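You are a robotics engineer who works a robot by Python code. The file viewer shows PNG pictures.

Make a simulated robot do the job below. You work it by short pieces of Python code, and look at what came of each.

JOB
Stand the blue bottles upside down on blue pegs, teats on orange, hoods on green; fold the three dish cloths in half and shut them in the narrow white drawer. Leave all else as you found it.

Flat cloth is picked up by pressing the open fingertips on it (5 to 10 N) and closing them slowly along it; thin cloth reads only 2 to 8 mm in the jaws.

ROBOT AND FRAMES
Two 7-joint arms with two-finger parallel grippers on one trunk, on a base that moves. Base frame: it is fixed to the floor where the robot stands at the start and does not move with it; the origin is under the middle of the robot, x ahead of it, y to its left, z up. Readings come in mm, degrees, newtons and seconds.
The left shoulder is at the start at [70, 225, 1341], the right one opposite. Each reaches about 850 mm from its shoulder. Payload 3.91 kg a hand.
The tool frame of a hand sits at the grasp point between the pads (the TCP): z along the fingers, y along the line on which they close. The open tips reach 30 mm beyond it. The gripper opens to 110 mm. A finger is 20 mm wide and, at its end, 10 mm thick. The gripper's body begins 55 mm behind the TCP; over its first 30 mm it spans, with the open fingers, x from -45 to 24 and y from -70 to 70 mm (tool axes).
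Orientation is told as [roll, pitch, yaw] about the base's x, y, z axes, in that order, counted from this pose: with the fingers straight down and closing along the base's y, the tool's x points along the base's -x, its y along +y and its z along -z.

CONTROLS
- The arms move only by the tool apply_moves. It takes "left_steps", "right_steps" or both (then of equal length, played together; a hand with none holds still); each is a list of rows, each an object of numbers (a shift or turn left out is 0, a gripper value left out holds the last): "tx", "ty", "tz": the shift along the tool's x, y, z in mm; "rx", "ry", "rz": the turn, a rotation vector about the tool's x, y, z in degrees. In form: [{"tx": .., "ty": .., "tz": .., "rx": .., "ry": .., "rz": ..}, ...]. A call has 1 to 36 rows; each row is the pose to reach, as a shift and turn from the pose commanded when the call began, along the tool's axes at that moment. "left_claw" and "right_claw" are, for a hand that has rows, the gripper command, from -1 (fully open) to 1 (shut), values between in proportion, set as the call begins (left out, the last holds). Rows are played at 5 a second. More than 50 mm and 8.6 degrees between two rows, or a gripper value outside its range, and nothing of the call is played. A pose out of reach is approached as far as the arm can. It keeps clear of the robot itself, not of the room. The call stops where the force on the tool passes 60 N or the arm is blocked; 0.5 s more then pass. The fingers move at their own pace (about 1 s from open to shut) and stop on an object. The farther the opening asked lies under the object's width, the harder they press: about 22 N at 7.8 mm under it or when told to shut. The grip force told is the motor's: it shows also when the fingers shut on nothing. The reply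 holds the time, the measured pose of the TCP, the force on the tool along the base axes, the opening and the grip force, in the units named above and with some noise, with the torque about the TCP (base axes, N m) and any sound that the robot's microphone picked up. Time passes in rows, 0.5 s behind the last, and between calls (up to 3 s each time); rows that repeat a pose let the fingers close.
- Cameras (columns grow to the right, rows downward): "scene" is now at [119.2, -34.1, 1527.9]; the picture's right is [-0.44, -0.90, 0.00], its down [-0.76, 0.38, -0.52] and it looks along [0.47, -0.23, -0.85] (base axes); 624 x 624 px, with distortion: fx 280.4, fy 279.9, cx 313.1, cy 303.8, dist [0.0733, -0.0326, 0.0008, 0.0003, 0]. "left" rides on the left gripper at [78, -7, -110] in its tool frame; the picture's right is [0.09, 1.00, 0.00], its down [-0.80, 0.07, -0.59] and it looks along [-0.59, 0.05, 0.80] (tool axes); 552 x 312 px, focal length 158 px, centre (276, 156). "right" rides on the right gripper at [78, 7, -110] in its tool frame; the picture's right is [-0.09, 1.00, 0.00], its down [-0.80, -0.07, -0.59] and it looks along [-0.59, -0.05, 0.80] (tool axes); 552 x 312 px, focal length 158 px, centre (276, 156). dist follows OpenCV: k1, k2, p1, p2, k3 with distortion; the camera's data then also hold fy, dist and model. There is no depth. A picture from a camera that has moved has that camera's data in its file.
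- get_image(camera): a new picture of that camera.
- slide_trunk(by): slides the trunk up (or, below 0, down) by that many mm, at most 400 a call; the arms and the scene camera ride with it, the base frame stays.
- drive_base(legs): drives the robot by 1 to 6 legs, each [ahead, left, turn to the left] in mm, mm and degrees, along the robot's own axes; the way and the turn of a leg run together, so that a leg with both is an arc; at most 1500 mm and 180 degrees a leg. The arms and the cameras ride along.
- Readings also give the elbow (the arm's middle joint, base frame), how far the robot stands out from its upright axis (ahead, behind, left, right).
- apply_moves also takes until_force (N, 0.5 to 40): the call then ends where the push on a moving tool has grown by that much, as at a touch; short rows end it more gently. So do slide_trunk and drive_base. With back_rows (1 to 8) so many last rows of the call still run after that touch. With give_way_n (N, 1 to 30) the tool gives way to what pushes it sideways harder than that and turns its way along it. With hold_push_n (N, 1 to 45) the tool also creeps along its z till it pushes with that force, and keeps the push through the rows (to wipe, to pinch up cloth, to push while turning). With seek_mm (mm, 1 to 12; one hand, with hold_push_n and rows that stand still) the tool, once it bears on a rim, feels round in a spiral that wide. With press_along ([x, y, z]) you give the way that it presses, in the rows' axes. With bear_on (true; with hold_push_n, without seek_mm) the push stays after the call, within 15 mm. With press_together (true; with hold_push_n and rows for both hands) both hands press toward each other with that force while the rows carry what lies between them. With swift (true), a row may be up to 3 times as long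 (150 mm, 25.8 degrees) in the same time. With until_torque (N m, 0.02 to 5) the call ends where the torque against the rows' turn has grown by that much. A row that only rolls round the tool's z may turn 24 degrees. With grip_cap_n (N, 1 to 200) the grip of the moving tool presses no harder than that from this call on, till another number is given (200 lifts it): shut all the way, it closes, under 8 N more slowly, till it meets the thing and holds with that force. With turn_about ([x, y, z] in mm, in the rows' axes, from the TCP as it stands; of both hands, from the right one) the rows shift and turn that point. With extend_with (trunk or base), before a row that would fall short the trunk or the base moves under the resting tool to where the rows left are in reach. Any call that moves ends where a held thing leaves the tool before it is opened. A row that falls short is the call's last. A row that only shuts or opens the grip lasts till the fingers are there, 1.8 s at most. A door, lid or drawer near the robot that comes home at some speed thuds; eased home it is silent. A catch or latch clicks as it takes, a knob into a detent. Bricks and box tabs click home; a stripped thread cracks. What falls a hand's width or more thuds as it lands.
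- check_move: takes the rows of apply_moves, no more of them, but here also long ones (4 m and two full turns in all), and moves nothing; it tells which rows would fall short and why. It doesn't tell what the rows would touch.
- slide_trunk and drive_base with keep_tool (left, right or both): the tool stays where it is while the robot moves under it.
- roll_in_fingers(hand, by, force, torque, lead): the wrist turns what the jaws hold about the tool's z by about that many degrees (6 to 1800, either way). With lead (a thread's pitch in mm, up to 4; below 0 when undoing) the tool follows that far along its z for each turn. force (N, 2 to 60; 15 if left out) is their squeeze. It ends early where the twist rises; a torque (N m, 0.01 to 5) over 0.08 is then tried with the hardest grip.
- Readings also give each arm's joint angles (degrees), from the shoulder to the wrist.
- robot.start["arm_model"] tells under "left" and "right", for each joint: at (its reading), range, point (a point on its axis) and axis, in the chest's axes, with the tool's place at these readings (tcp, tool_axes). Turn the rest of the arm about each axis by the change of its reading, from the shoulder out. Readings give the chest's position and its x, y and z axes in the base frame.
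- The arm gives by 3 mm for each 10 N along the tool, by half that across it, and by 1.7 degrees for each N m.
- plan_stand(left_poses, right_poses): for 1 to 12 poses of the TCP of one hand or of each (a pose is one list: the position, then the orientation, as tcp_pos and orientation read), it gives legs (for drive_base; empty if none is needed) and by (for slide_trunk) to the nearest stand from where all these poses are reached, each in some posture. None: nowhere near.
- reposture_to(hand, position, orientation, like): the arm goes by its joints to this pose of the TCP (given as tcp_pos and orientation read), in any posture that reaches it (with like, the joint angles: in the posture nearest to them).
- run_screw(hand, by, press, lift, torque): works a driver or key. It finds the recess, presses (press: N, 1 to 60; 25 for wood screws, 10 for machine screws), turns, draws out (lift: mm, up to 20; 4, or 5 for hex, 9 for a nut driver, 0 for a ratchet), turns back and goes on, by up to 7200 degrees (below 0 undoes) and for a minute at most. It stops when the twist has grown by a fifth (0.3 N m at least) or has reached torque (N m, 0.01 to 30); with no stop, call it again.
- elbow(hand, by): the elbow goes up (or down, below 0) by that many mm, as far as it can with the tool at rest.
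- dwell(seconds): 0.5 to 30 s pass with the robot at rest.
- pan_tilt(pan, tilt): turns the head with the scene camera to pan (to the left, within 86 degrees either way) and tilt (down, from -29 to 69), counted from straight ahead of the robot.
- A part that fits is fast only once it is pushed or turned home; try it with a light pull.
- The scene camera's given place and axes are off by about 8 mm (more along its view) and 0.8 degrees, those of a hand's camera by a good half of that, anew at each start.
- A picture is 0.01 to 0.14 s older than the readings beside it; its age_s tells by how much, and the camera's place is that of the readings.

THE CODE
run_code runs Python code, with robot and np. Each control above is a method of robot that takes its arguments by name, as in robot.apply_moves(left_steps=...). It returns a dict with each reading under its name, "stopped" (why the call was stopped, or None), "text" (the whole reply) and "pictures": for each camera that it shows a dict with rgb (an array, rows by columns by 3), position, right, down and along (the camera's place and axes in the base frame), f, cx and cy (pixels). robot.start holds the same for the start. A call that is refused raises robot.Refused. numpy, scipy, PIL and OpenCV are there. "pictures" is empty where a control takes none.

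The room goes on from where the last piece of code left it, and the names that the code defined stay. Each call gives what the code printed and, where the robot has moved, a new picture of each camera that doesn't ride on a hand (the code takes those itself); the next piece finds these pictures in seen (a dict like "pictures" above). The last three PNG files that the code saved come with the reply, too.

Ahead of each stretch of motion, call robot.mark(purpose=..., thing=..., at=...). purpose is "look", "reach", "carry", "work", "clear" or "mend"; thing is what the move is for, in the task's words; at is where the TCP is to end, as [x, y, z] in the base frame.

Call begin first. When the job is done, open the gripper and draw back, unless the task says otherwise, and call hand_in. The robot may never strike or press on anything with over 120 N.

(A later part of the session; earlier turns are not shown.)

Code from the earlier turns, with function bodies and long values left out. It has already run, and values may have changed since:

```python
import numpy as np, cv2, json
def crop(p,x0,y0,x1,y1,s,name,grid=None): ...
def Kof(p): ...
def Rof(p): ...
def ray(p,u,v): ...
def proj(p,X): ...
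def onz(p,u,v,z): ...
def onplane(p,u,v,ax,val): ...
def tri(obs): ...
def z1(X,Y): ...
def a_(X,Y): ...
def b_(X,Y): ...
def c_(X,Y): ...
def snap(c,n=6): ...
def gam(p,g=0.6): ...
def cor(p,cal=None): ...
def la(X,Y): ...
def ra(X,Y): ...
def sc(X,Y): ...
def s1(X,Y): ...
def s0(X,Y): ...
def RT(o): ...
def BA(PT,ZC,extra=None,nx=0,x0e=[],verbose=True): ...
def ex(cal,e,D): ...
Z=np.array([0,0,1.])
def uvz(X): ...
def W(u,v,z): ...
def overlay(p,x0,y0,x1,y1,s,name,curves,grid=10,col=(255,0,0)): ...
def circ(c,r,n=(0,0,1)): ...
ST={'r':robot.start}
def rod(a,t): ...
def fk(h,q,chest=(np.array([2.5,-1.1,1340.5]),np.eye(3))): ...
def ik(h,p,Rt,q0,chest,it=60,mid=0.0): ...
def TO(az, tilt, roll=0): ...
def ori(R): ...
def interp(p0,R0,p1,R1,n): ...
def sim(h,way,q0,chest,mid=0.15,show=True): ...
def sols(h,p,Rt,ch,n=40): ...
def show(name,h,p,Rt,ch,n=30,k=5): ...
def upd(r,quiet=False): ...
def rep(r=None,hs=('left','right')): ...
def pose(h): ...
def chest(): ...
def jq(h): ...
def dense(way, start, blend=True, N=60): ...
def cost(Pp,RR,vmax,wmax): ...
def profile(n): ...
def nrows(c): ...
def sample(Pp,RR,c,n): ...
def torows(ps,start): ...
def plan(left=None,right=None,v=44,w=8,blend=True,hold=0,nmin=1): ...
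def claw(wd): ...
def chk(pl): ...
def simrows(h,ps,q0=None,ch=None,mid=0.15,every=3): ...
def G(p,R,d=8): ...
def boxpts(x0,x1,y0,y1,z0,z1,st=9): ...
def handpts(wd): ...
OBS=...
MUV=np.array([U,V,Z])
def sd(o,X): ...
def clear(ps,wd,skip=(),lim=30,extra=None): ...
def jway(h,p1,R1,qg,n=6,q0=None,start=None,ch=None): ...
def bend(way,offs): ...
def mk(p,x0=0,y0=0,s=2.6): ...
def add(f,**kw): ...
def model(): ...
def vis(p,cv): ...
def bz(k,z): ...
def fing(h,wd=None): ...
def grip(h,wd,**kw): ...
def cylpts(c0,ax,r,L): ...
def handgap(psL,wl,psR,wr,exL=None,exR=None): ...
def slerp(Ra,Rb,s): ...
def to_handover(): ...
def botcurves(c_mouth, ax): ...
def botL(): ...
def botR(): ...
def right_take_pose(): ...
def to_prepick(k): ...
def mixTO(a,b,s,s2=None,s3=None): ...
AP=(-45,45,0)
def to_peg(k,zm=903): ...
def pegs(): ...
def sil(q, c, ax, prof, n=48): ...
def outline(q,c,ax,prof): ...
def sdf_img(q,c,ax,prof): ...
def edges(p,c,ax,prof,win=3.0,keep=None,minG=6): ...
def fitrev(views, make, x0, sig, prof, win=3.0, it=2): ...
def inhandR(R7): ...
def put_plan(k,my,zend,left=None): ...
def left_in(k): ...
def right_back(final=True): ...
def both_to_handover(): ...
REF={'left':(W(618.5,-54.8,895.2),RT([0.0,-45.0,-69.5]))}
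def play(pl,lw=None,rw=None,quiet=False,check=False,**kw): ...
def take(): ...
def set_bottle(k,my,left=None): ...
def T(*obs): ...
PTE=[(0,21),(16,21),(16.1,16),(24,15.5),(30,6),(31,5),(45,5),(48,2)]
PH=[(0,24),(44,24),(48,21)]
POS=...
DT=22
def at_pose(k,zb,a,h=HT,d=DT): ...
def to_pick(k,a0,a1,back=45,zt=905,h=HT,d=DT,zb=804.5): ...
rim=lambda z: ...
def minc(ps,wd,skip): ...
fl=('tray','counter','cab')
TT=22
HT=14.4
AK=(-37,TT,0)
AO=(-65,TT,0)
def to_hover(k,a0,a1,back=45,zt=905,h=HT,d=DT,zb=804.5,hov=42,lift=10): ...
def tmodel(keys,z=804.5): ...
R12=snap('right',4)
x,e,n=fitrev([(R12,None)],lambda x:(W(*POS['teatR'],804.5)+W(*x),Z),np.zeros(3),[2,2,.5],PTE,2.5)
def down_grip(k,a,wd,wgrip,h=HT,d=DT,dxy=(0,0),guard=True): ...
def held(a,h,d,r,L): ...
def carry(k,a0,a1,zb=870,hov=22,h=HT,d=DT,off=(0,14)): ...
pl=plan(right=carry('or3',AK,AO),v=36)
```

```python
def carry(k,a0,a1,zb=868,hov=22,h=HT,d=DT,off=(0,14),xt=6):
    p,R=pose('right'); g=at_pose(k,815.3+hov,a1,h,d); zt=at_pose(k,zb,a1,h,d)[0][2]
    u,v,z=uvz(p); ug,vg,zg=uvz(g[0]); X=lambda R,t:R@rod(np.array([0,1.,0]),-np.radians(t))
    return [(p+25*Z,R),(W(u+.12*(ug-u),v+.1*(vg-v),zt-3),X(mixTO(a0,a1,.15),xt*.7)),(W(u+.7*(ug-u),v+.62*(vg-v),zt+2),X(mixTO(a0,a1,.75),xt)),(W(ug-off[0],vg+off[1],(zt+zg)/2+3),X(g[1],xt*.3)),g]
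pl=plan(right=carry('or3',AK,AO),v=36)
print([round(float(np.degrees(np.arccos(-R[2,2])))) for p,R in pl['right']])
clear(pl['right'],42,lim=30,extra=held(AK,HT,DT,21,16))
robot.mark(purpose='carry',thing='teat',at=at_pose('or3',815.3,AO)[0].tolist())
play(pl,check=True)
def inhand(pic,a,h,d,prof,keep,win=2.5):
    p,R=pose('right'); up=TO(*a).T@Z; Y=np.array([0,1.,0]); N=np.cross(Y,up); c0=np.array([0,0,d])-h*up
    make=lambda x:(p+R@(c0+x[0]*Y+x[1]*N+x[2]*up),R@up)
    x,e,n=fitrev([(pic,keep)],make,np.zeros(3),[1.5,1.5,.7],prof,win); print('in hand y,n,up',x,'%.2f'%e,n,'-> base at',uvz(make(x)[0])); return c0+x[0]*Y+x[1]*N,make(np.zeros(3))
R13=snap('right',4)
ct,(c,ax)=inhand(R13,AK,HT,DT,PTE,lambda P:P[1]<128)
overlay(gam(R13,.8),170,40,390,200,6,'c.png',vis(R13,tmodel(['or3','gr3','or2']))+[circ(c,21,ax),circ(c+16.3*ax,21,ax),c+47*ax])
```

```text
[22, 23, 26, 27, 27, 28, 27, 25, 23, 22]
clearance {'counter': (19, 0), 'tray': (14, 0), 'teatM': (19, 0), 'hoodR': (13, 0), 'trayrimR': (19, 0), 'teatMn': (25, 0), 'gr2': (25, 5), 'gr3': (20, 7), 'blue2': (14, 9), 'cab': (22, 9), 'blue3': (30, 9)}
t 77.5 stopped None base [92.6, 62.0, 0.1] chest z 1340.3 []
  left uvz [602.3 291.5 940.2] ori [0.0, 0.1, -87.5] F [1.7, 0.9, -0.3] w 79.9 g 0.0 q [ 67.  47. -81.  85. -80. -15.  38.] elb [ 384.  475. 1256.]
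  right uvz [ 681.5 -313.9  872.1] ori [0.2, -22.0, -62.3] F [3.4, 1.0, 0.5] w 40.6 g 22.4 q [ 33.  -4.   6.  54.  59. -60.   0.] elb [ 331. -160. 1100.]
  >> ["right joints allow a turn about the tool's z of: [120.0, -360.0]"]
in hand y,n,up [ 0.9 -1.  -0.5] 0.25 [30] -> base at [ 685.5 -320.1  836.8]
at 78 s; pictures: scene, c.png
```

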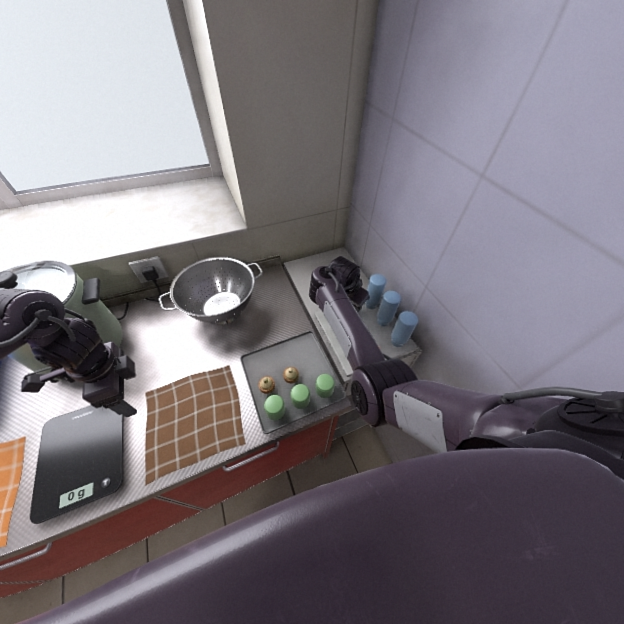

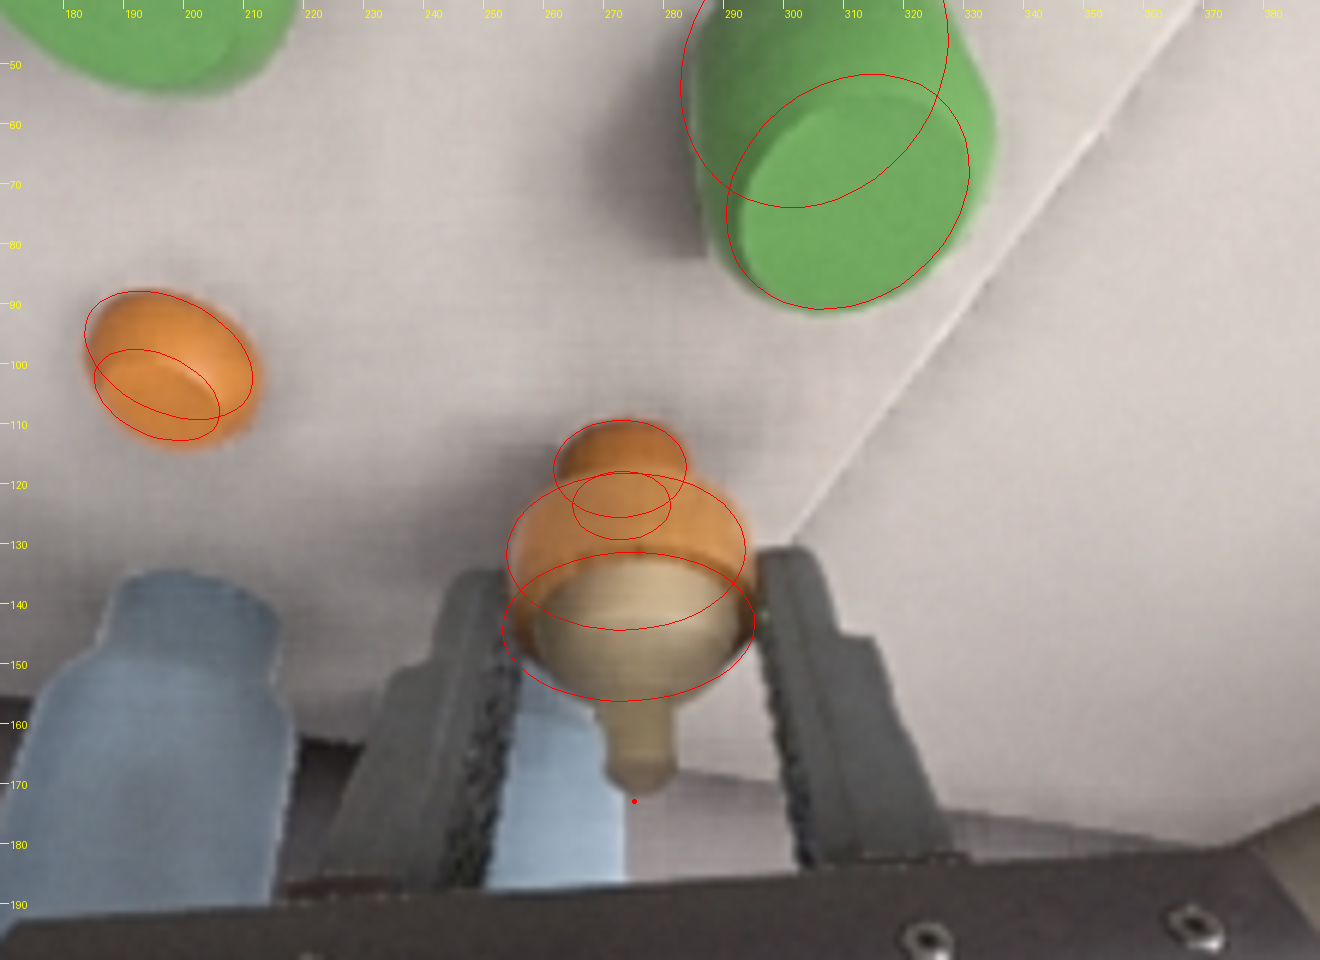

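```python
def set_down(k,a,wd,h=HT,d=DT,dxy=(0,0),over=1.6):
    g=at_pose(k,815.3,a,h,d); g=(g[0]+W(*dxy,0),g[1]); z0=pose('right')[0][2]-g[0][2]
    pl={'right':[(g[0]+dz*Z,g[1]) for dz in (z0*.8,z0*.4,3,-over)]}
    F0=np.array(ST['r']['right_ft_force'])
    play(pl,until_force=7,quiet=True)
    e=pose('right')[0]-g[0]; print('set down, err',uvz(e),'dF',np.array(ST['r']['right_ft_force'])-F0,ST['r']['stopped'])
    assert e[2]<2.5
    robot.mark(purpose='clear',thing='teat' if k[0]=='o' else 'hood',at=pose('right')[0].tolist())
    grip('right',wd); rep(hs=['right'])
    if k[0]=='o': OBS['t'+k]=('cyl',[*POS[k],21,815,840]); OBS['tn'+k]=('cyl',[*POS[k],6,815,863])
    else: OBS[k]=('cyl',[*POS[k],24,815,864])
set_down('or3',AO,55)
def back_hover(k,a0,a1,h=HT,d=DT,hov=42,zc=878,xt=5,rise=42):
    p,R=pose('right'); g=at_pose(k,804.5+hov,a1,h,d); u,v,z=uvz(p); ug,vg,zg=uvz(g[0]); zt=zc+30; X=lambda R,t:R@rod(np.array([0,1.,0]),-np.radians(t))
    b=p-rise*R[:,2]+6*Z
    return [((p+b)/2,R),(b,R),(W(u+.3*(ug-u),v+.38*(vg-v),zt),X(mixTO(a0,a1,.3),xt)),(W(u+.88*(ug-u),v+.88*(vg-v),zt-3),X(mixTO(a0,a1,.88),xt*.5)),g]
pl=plan(right=back_hover('teatM',AO,AK),v=38)
clear(pl['right'],55,lim=30); chk(pl)
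R14=snap('right',2); overlay(gam(R14,.8),170,40,390,200,6,'c.png',vis(R14,tmodel(['or3','gr3','or2'])))
```

```text
set down, err [-0.3 -0.2 -0.8] dF [-1.7  0.2  0.4] None
t 79.7 stopped None base [92.6, 62.0, 0.1] chest z 1340.3 []
  right uvz [ 681.4 -314.5  848. ] ori [0.0, -21.9, -62.7] F [1.6, 0.9, 0.8] w 54.5 g 0.1 q [ 33.  -4.   9.  49.  54. -56.   4.] elb [ 333. -158. 1101.]
  >> ['left_mean force: [1.79, 0.74, -0.44]', 'right_mean force: [1.45, 0.99, 1.93]', "right joints allow a turn about the tool's z of: [170.0, -360.0]"]
clearance {'cab': (15, 0), 'blue2': (17, 0), 'tor3': (6, 0), 'tnor3': (21, 0), 'gr3': (27, 2), 'teatMn': (19, 9), 'teatM': (22, 10), 'teatL': (29, 10), 'hoodM': (22, 10)}
11 rows: every row is in reach
at 80 s; pictures: scene, c.png
```

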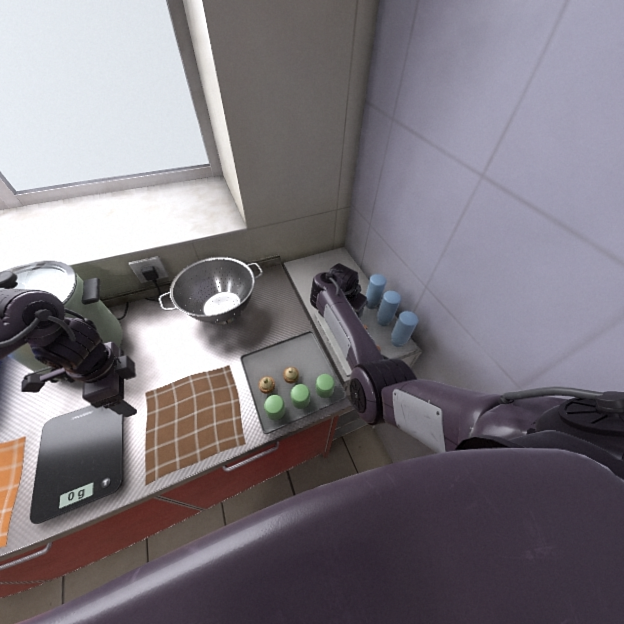

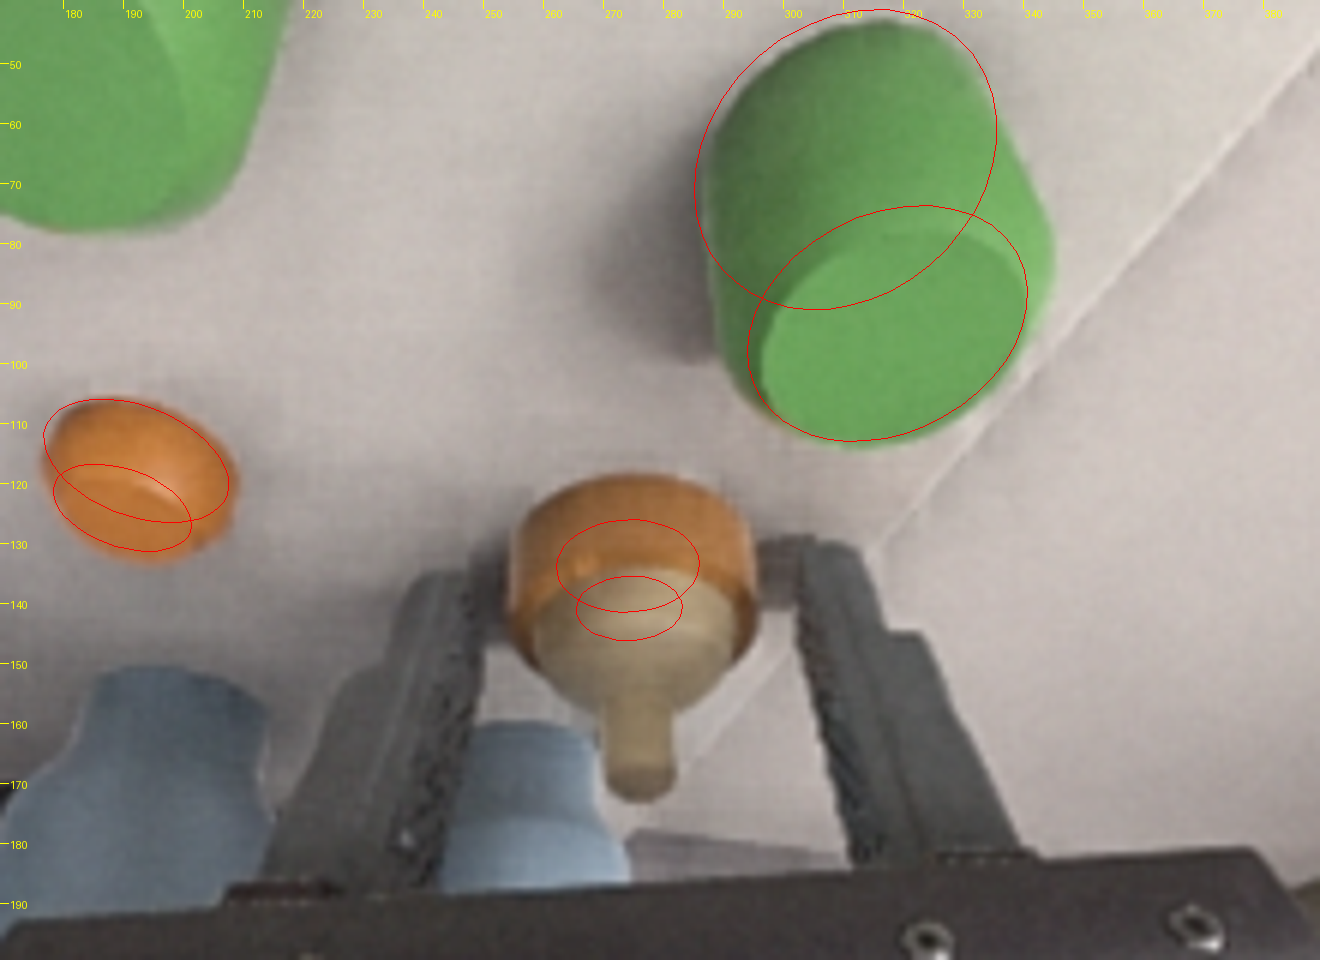

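```python
robot.mark(purpose='reach',thing='teat',at=at_pose('teatM',804.5,AK)[0].tolist())
play(pl,quiet=True); rep(hs=['right'])
R12=snap('right',3)
x,e,n=fitrev([(R12,None)],lambda x:(W(*POS['teatM'],804.5)+W(*x),Z),np.zeros(3),[2,2,.5],PTE,2.5); print(x,e,n)
assert np.abs(x[:2]).max()<2.5
down_grip('teatM',AK,55,28,guard=False)
assert 39<ST['r']['right_width']<43
OBS.pop('teatM');OBS.pop('teatMn')
pl=plan(right=carry('or2',AK,AO),v=36)
clear(pl['right'],42,lim=30,extra=held(AK,HT,DT,21,16))
robot.mark(purpose='carry',thing='teat',at=at_pose('or2',815.3,AO)[0].tolist())
play(pl,check=True,quiet=True); rep(hs=['right'])
R13=snap('right',4)
ct,(c,ax)=inhand(R13,AK,HT,DT,PTE,lambda P:P[1]<128)
overlay(gam(R13,.8),170,40,390,200,6,'c.png',vis(R13,tmodel(['or1','gr2','or2']))+[circ(c,21,ax),circ(c+16.3*ax,21,ax),c+47*ax])
```

```text
t 83.3 stopped None base [92.6, 62.0, 0.1] chest z 1340.2 []
  right uvz [543.4 -58.5 882. ] ori [0.0, -21.9, -34.4] F [1.7, -0.2, 2.1] w 54.5 g 0.1 q [ 13.  19. -53.  98.  31. -89.  56.] elb [ 224. -255. 1061.]
  >> ["right joints allow a turn about the tool's z of: [160.0, -320.0]"]
[ 1.   0.9 -1.2] 0.30604562163352966 [78]
at grasp, err [-0.  -1.  -0.1] None
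t 85.6 stopped None base [92.6, 62.0, 0.1] chest z 1340.2 []
  right uvz [543.4 -59.5 839.5] ori [-0.1, -21.8, -34.4] F [1.9, 0.2, 1.4] w 40.6 g 21.8 q [ 10.  16. -51.  91.  30. -82.  55.] elb [ 213. -241. 1054.]
  >> ['left_mean force: [0.33, -0.61, -0.1]', 'right_mean force: [1.87, 0.3, 1.36]', "right joints allow a turn about the tool's z of: [120.0, -360.0]"]
clearance {'counter': (18, 0), 'tray': (14, 0), 'teatL': (18, 0), 'hoodM': (12, 0), 'teatLn': (24, 0), 'gr2': (19, 8), 'blue1': (14, 10), 'tor3': (25, 10), 'cab': (22, 10), 'blue2': (30, 10)}
t 88.3 stopped None base [92.6, 62.0, 0.1] chest z 1340.2 []
  right uvz [ 602.5 -314.4  872.6] ori [-0.1, -22.5, -62.5] F [2.7, 1.9, 1.9] w 40.6 g 22.6 q [ 10.  16. -12.  84.  30. -82.  44.] elb [ 215. -253. 1058.]
  >> ["right joints allow a turn about the tool's z of: [140.0, -340.0]"]
in hand y,n,up [ 0.8 -1.  -0.5] 0.24 [30] -> base at [ 606.3 -320.9  837.4]
at 88 s; pictures: scene, c.png
```

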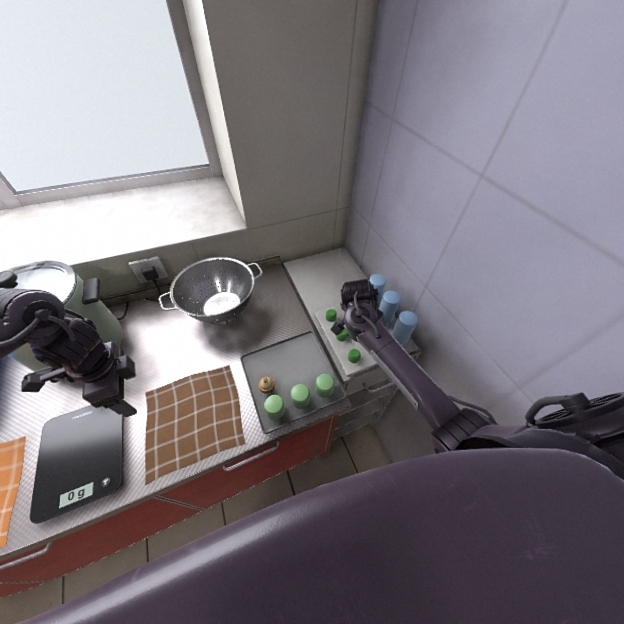

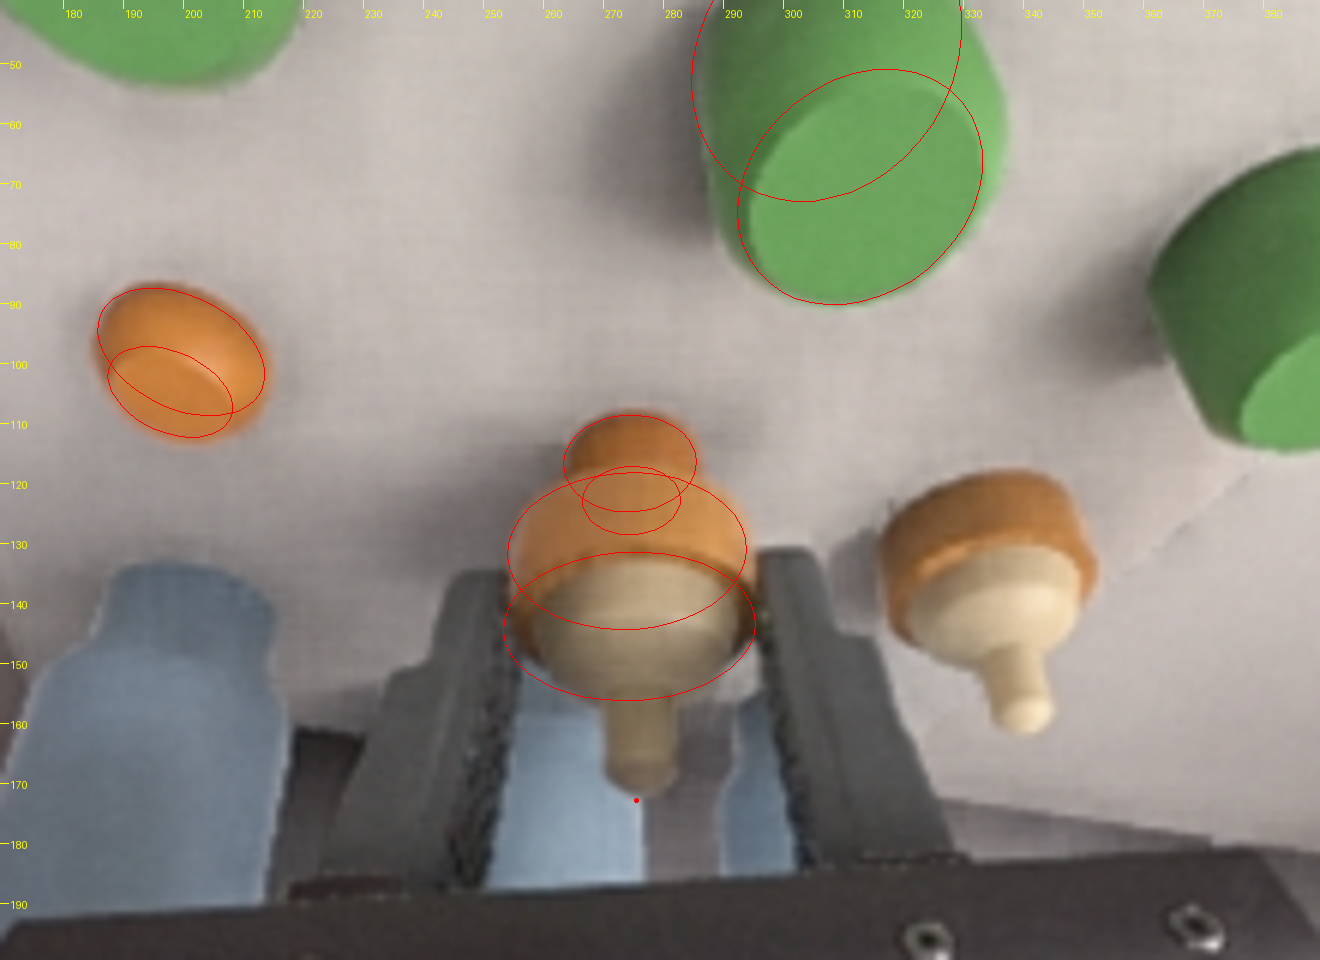

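```python
set_down('or2',AO,54)
pl=plan(right=back_hover('teatL',AO,AK),v=38)
clear(pl['right'],55,lim=30)
robot.mark(purpose='reach',thing='teat',at=at_pose('teatL',804.5,AK)[0].tolist())
play(pl,quiet=True,check=True); rep(hs=['right'])
R12=snap('right',3)
x,e,n=fitrev([(R12,None)],lambda x:(W(*POS['teatL'],804.5)+W(*x),Z),np.zeros(3),[2,2,.5],PTE,2.5); print(x,e,n)
assert np.abs(x[:2]).max()<2.5
down_grip('teatL',AK,54,28,guard=False)
assert 39<ST['r']['right_width']<43
OBS.pop('teatL');OBS.pop('teatLn')
pl=plan(right=carry('or1',AK,AO,zb=872),v=38)
simrows('right',pl['right'],mid=.03)
clear(pl['right'],42,lim=30,extra=held(AK,HT,DT,21,16)); chk(pl)
```

```text
set down, err [-0.3  0.  -0.8] dF [-0.5 -0.6  0.5] None
t 90.6 stopped None base [92.6, 62.0, 0.1] chest z 1340.2 []
  right uvz [ 603.8 -314.3  848.5] ori [-0.2, -21.7, -62.5] F [2.3, 1.0, 0.7] w 53.5 g 0.2 q [ 10.  14. -11.  79.  28. -78.  44.] elb [ 219. -242. 1056.]
  >> ['left_mean force: [0.61, -0.27, -0.31]', 'right_mean force: [2.23, 1.31, 1.85]', "right joints allow a turn about the tool's z of: [120.0, -360.0]"]
clearance {'cab': (16, 0), 'blue1': (17, 0), 'tor3': (21, 0), 'tor2': (7, 0), 'tnor2': (21, 0), 'gr2': (27, 2), 'teatLn': (16, 10), 'teatL': (22, 11), 'hoodL': (23, 11)}
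t 94.0 stopped None base [92.6, 62.0, 0.1] chest z 1340.2 []
  right uvz [542.6  11.6 881.9] ori [0.1, -22.1, -34.6] F [2.0, -0.5, 1.3] w 53.5 g 0.1 q [ 20.  12. -63.  90.  34. -92.  62.] elb [ 261. -219. 1064.]
  >> ["right joints allow a turn about the tool's z of: [150.0, -330.0]"]
[ 0.7  1.2 -1. ] 0.310800872425399 [73]
at grasp, err [ 0.3 -0.3 -0.1] None
t 96.1 stopped None base [92.6, 62.0, 0.1] chest z 1340.2 []
  right uvz [542.3  11.1 839.3] ori [-0.1, -22.1, -34.6] F [1.2, 1.3, 1.4] w 40.6 g 22.1 q [ 17.   9. -61.  83.  33. -84.  62.] elb [ 247. -205. 1057.]
  >> ['left_mean force: [-0.12, 0.33, 0.07]', 'right_mean force: [1.03, 1.28, 1.51]', "right joints allow a turn about the tool's z of: [100.0, -360.0]"]
0 [542.3  11.1 854.4] [ 18.  10. -61.  86.  33. -87.  61.] dq 2 err 0 elb [ 253. -207. 1060.] wr [ 486.   54. 1030.]
3 [537.9 -63.  906.4] [ 22.  23. -65. 100.  37. -97.  68.] dq 5 err 0 elb [ 264. -276. 1083.] wr [ 479.   -2. 1076.]
6 [ 531.7 -176.1  908.8] [ 12.  33. -51. 105.  39. -95.  65.] dq 6 err 0 elb [ 215. -322. 1089.] wr [ 483. -102. 1077.]
9 [ 526.3 -288.2  896.7] [ -3.  26. -20. 103.  38. -88.  47.] dq 11 err 0 elb [ 152. -292. 1067.] wr [ 492. -218. 1070.]
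11 [ 526.1 -314.1  872.1] [ -5.  18. -10.  98.  34. -83.  41.] dq 3 err 0 elb [ 146. -260. 1055.] wr [ 496. -250. 1048.]
clearance {'counter': (20, 0), 'tray': (15, 0), 'hoodL': (13, 0), 'trayrimL': (15, 0), 'hoodM': (28, 3), 'hoodR': (26, 4), 'gr1': (20, 9), 'tor2': (25, 11), 'cab': (22, 11), 'blue1': (30, 11)}
12 rows: every row is in reach
at 96 s; pictures: scene
```

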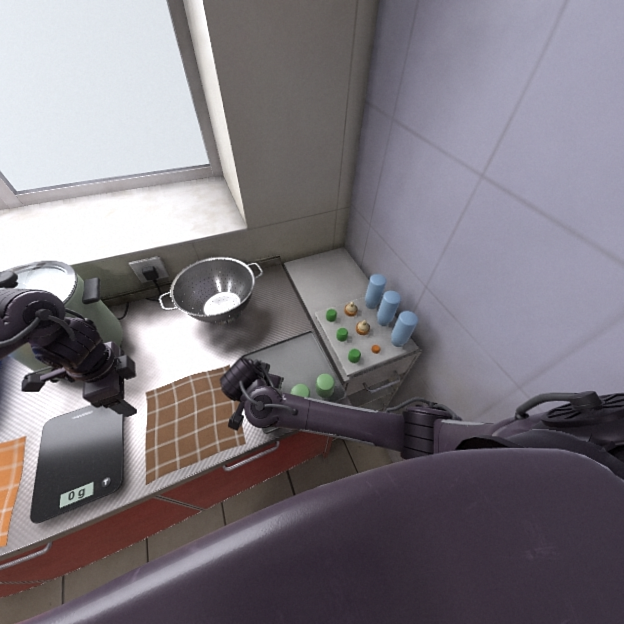

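```python
robot.mark(purpose='carry',thing='teat',at=at_pose('or1',815.3,AO)[0].tolist())
play(pl,quiet=True); rep(hs=['right'])
R13=snap('right',4)
ct,(c,ax)=inhand(R13,AK,HT,DT,PTE,lambda P:P[1]<128)
overlay(gam(R13,.8),170,40,390,200,5,'b.png',vis(R13,tmodel(['or1','gr1']))+[circ(c,21,ax),circ(c+16.3*ax,21,ax),c+47*ax])
assert np.hypot(*(uvz(c)[:2]-POS['or1']))<2.5 and np.linalg.norm(ct-(np.array([0,0,DT])-HT*TO(*AK).T@Z))<2.5
set_down('or1',AO,54)
AHd=(-40,28,0); AG=(-45,28,0); HH=31; DH=18
pl=plan(right=back_hover('hoodL',AO,AHd,h=HH,d=DH,hov=36,zc=884,xt=2),v=38)
clear(pl['right'][:3],55,lim=30);clear(pl['right'][3:],64,lim=30); chk(pl)
for k,gone in [('hoodL',[]),('hoodM',['hoodL']),('hoodR',['hoodL','hoodM'])]: print(k,minc([at_pose(k,804.5+dz,AHd,HH,DH) for dz in(0,15)],64,fl+tuple(gone+[k])))
```

```text
t 99.5 stopped None base [92.6, 62.0, 0.1] chest z 1340.2 []
  right uvz [ 526.4 -313.7  871.1] ori [-0.1, -21.9, -62.2] F [1.2, -0.3, 1.8] w 40.6 g 22.6 q [ -4.  18. -11.  98.  39. -83.  37.] elb [ 146. -260. 1053.]
  >> ["right joints allow a turn about the tool's z of: [130.0, -350.0]"]
in hand y,n,up [ 0.8 -0.7 -0.5] 0.26 [25] -> base at [ 530.3 -320.1  835.8]
set down, err [ 0.2  0.3 -0.7] dF [1.9 2.6 1.5] None
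t 102.9 stopped None base [92.6, 62.0, 0.1] chest z 1340.2 []
  right uvz [ 526.6 -314.1  848.1] ori [0.3, -22.2, -62.9] F [3.3, 0.9, 1.4] w 54.5 g 0.1 q [ -5.  15.  -9.  94.  38. -78.  37.] elb [ 145. -246. 1049.]
  >> ['left_mean force: [-0.64, 0.51, 0.11]', 'right_mean force: [2.85, 0.66, 1.44]', "right joints allow a turn about the tool's z of: [110.0, -350.0]"]
clearance {'cab': (15, 0), 'tor2': (20, 0), 'tor1': (6, 0), 'tnor1': (21, 0), 'gr1': (30, 2)}
clearance {'hoodR': (29, 4), 'hoodM': (16, 8), 'hoodL': (9, 8)}
12 rows: every row is in reach
hoodL (9.6, 'hoodM')
hoodM (8.9, 'hoodR')
hoodR (12.0, 'trayrimR')
at 103 s; pictures: scene, b.png
```

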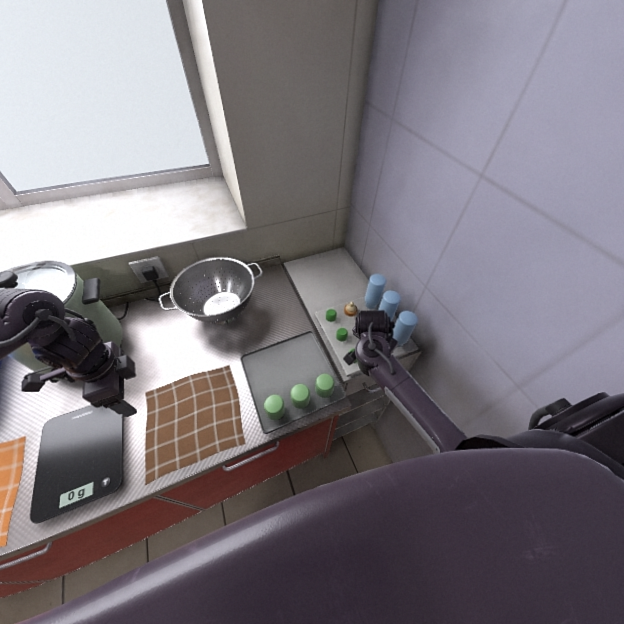

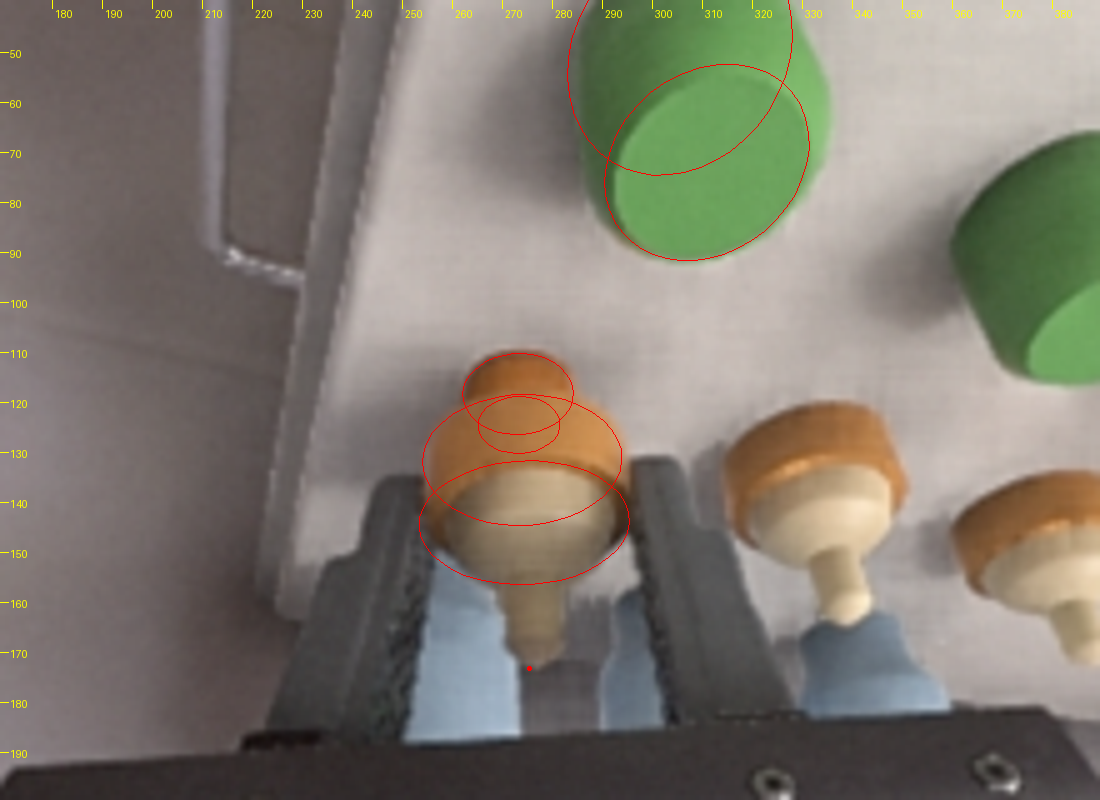

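```python
def hood_pick(k,a0,zc=902):
    pl=plan(right=back_hover(k,a0,AHd,h=HH,d=DH,hov=38,zc=zc,xt=2),v=38)
    clear(pl['right'][3:],66,lim=30)
    robot.mark(purpose='reach',thing='hood',at=at_pose(k,804.5,AHd,HH,DH)[0].tolist())
    play(pl,rw=65,quiet=True,check=True); rep(hs=['right'])
    R12=snap('right',3)
    x,e,n=fitrev([(R12,None)],lambda x:(W(*POS[k],804.5)+W(*x),Z),np.zeros(3),[2,2,.5],PH,3); print(x,e,n)
    overlay(gam(R12,.8),170,40,390,200,5,'b.png',vis(R12,tmodel([k]))+fing('right'))
    assert np.abs(x[:2]).max()<3
    down_grip(k,AHd,65,34,HH,DH,guard=False)
    assert 43<ST['r']['right_width']<51
    OBS.pop(k)
def hood_carry(o,zb=876):
    pl=plan(right=carry(o,AHd,AG,zb=zb,hov=42,h=HH,d=DH,off=(4,12),xt=2),v=38)
    clear(pl['right'],48,lim=30,extra=held(AHd,HH,DH,24,48))
    robot.mark(purpose='carry',thing='hood',at=at_pose(o,815.3,AG,HH,DH)[0].tolist())
    play(pl,check=True,quiet=True); rep(hs=['right'])
    R13=snap('right',4)
    ct,(c,ax)=inhand(R13,AHd,HH,DH,PH,lambda P:P[1]<128 or (258<P[0]<292))
    overlay(gam(R13,.8),170,20,390,200,6,'c.png',vis(R13,tmodel([o]))+[circ(c,24,ax),circ(c+44*ax,24,ax)])
    x,e,n=fitrev([(R13,lambda P:P[1]<100)],lambda x:(W(*POS[o],815.3)+W(*x),Z),np.zeros(3),[2,2,.3],[(0,16.5),(24,16.5),(28,13)],3); print('peg',POS[o],x,e,n)
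hood_pick('hoodL',AO)
pl=plan(right=carry('gr3',AHd,AG,zb=876,hov=42,h=HH,d=DH,off=(4,12),xt=2),v=38)
clear(pl['right'],48,lim=30,extra=held(AHd,HH,DH,24,48))
```

```text
clearance {'hoodM': (17, 9), 'hoodL': (11, 9)}
t 106.1 stopped None base [92.6, 62.0, 0.1] chest z 1340.2 []
  right uvz [471.6  10.6 891. ] ori [0.2, -27.7, -37.6] F [2.1, 0.9, 1.9] w 65.3 g 0.1 q [ 27.  21. -83. 102.  29. -99.  87.] elb [ 281. -265. 1086.]
  >> ["right joints allow a turn about the tool's z of: [120.0, -90.0]"]
[-0.6  0.5 -1.2] 0.39285311102867126 [106]
at grasp, err [-0.3 -0.2 -0.3] None
t 108.5 stopped None base [92.6, 62.0, 0.1] chest z 1340.2 []
  right uvz [472.3  10.7 850.7] ori [-0.3, -28.1, -37.4] F [2.6, 0.3, 1.8] w 47.5 g 22.0 q [ 25.  19. -83.  95.  30. -94.  87.] elb [ 271. -255. 1078.]
  >> ['left_mean force: [-0.65, 0.49, 0.1]', 'right_mean force: [2.7, 0.31, 2.16]', "right joints allow a turn about the tool's z of: [130.0, -340.0]"]
clearance {'counter': (19, 0), 'tray': (14, 0), 'hoodM': (13, 0), 'trayrimL': (17, 0), 'trayrimF': (17, 0), 'gr3': (15, 11)}
at 109 s; pictures: scene, b.png
```

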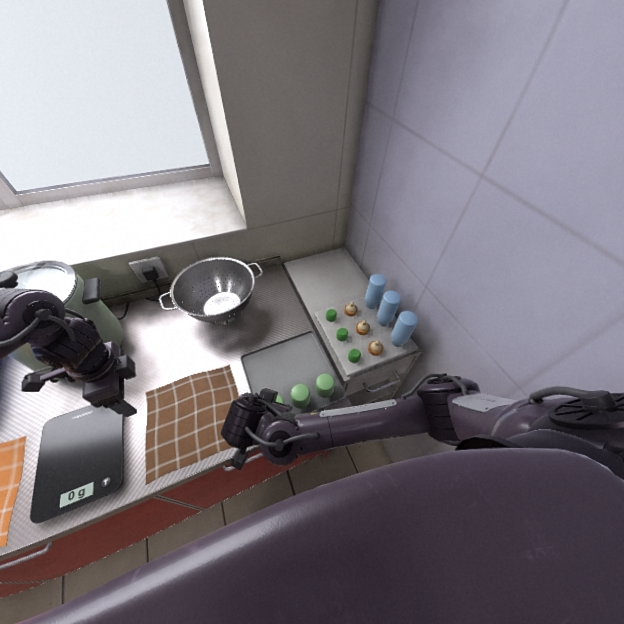

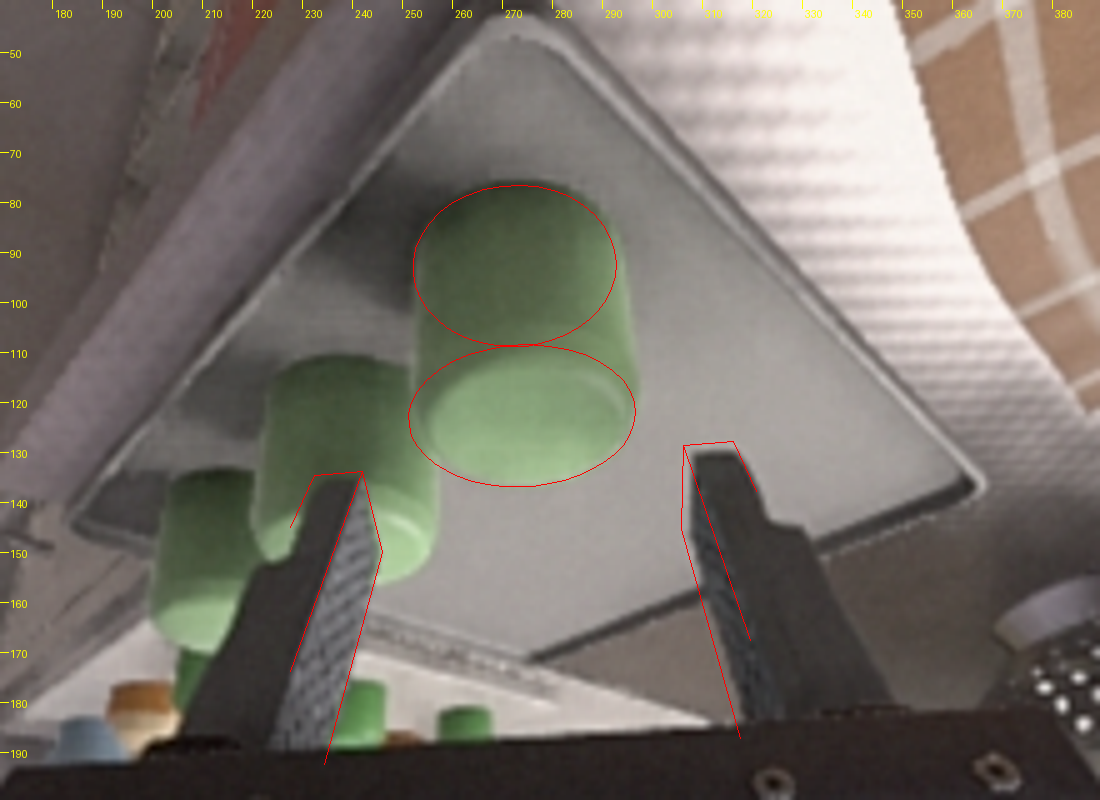

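```python
_carry=carry
def carry(k,a0,a1,**kw):
    w=_carry(k,a0,a1,**kw)
    if k[0]=='g': p,R=pose('right'); w[0]=(p+42*Z,R)
    return w
hood_carry('gr3')
```

```text
clearance {'counter': (18, 0), 'tray': (13, 0), 'hoodM': (13, 0), 'trayrimL': (17, 0), 'trayrimF': (17, 0), 'gr3': (15, 12)}
t 111.5 stopped None base [92.6, 62.0, 0.1] chest z 1340.2 []
  right uvz [ 679.1 -243.1  903.9] ori [0.0, -28.2, -42.4] F [1.1, 1.1, 1.8] w 47.5 g 22.7 q [ 19.  16. -23.  80.  16. -78.  47.] elb [ 260. -252. 1072.]
  >> ["right joints allow a turn about the tool's z of: [130.0, -360.0]"]
in hand y,n,up [ 0.8 -0.1 -1. ] 0.26 [71] -> base at [ 685.8 -248.5  856.1]
peg (685, -249.2) [ 0.3  0.9 -0.1] 0.20377042963495523 [35]
at 112 s; pictures: scene, c.png
```

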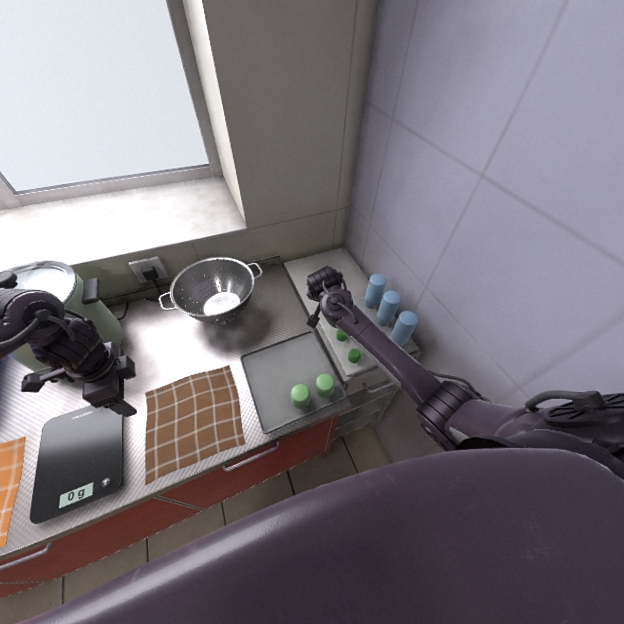

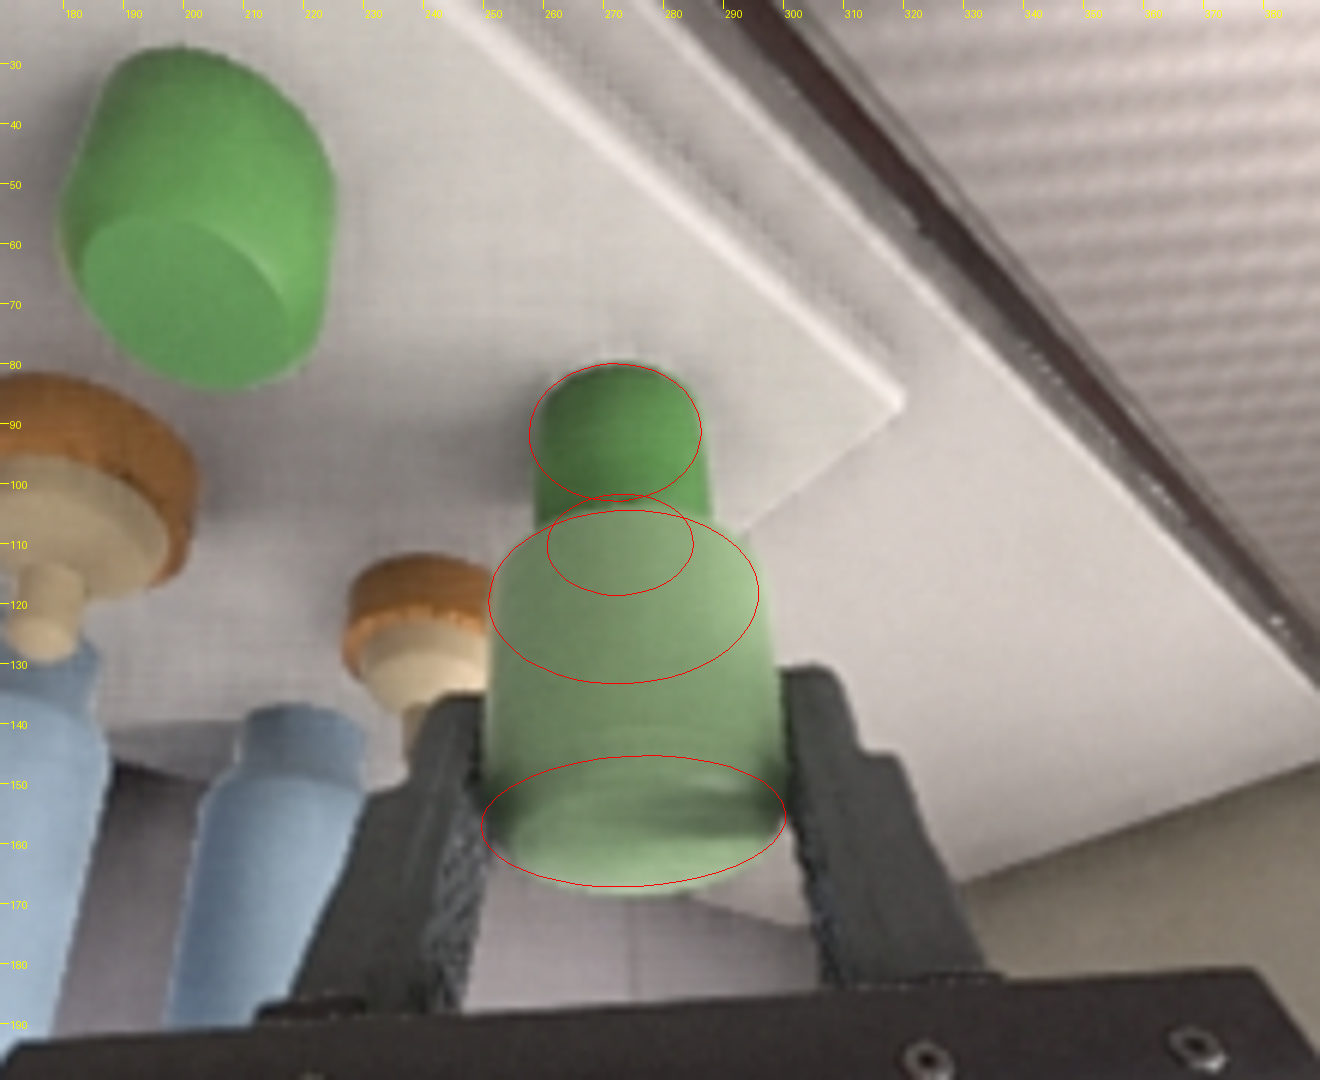

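```python
set_down('gr3',AG,63,HH,DH,over=2)
hood_pick('hoodM',AG)
hood_carry('gr2')
```

```text
set down, err [ 0.5  0.1 -1.7] dF [ 2.4 -0.7 -0.4] None
t 114.6 stopped None base [92.6, 62.0, 0.1] chest z 1340.2 []
  right uvz [ 679.3 -243.6  860.7] ori [0.1, -27.5, -42.4] F [3.0, 1.0, 2.1] w 63.4 g 0.0 q [ 19.  14. -22.  73.  15. -71.  48.] elb [ 261. -241. 1069.]
  >> ['left_mean force: [0.74, 0.07, 0.23]', 'right_mean force: [3.28, 0.94, 1.95]', "right joints allow a turn about the tool's z of: [110.0, -360.0]"]
clearance {'hoodR': (17, 7), 'hoodM': (11, 7)}
t 117.2 stopped None base [92.6, 62.0, 0.1] chest z 1340.2 []
  right uvz [474.  -58.4 887.4] ori [0.0, -28.5, -37.9] F [3.2, 1.2, 1.5] w 63.4 g 0.0 q [ 23.  32. -78. 109.  31. -95.  82.] elb [ 251. -316. 1097.]
  >> ["right joints allow a turn about the tool's z of: [120.0, -120.0]"]
[-0.7  1.1 -1.2] 0.3876752406358719 [93]
at grasp, err [-0.8  0.1  0.6] None
t 119.5 stopped None base [92.6, 62.0, 0.1] chest z 1340.2 []
  right uvz [473.4 -59.9 851.4] ori [-0.3, -27.9, -37.3] F [3.6, 0.5, 1.7] w 47.5 g 22.4 q [ 19.  30. -76. 103.  31. -89.  80.] elb [ 238. -307. 1087.]
  >> ['left_mean force: [0.74, 0.06, 0.25]', 'right_mean force: [3.7, 0.47, 1.87]', "right joints allow a turn about the tool's z of: [140.0, -340.0]"]
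clearance {'counter': (18, 0), 'tray': (14, 0), 'hoodR': (12, 0), 'trayrimF': (18, 0), 'gr2': (15, 9), 'gr3': (28, 9)}
t 122.0 stopped None base [92.6, 62.0, 0.1] chest z 1340.2 []
  right uvz [ 602.5 -243.1  903.4] ori [-0.2, -27.7, -42.2] F [2.1, 0.7, 1.4] w 47.5 g 22.0 q [  6.  22. -23.  96.  23. -81.  44.] elb [ 193. -275. 1062.]
  >> ["right joints allow a turn about the tool's z of: [150.0, -340.0]"]
in hand y,n,up [ 1.3 -0.6 -1.5] 0.26 [68] -> base at [ 608.7 -247.6  854.9]
peg (607.2, -249) [ 0.1  1.2 -0.1] 0.21050339937210083 [36]
at 122 s; pictures: scene, b.png, c.png
```

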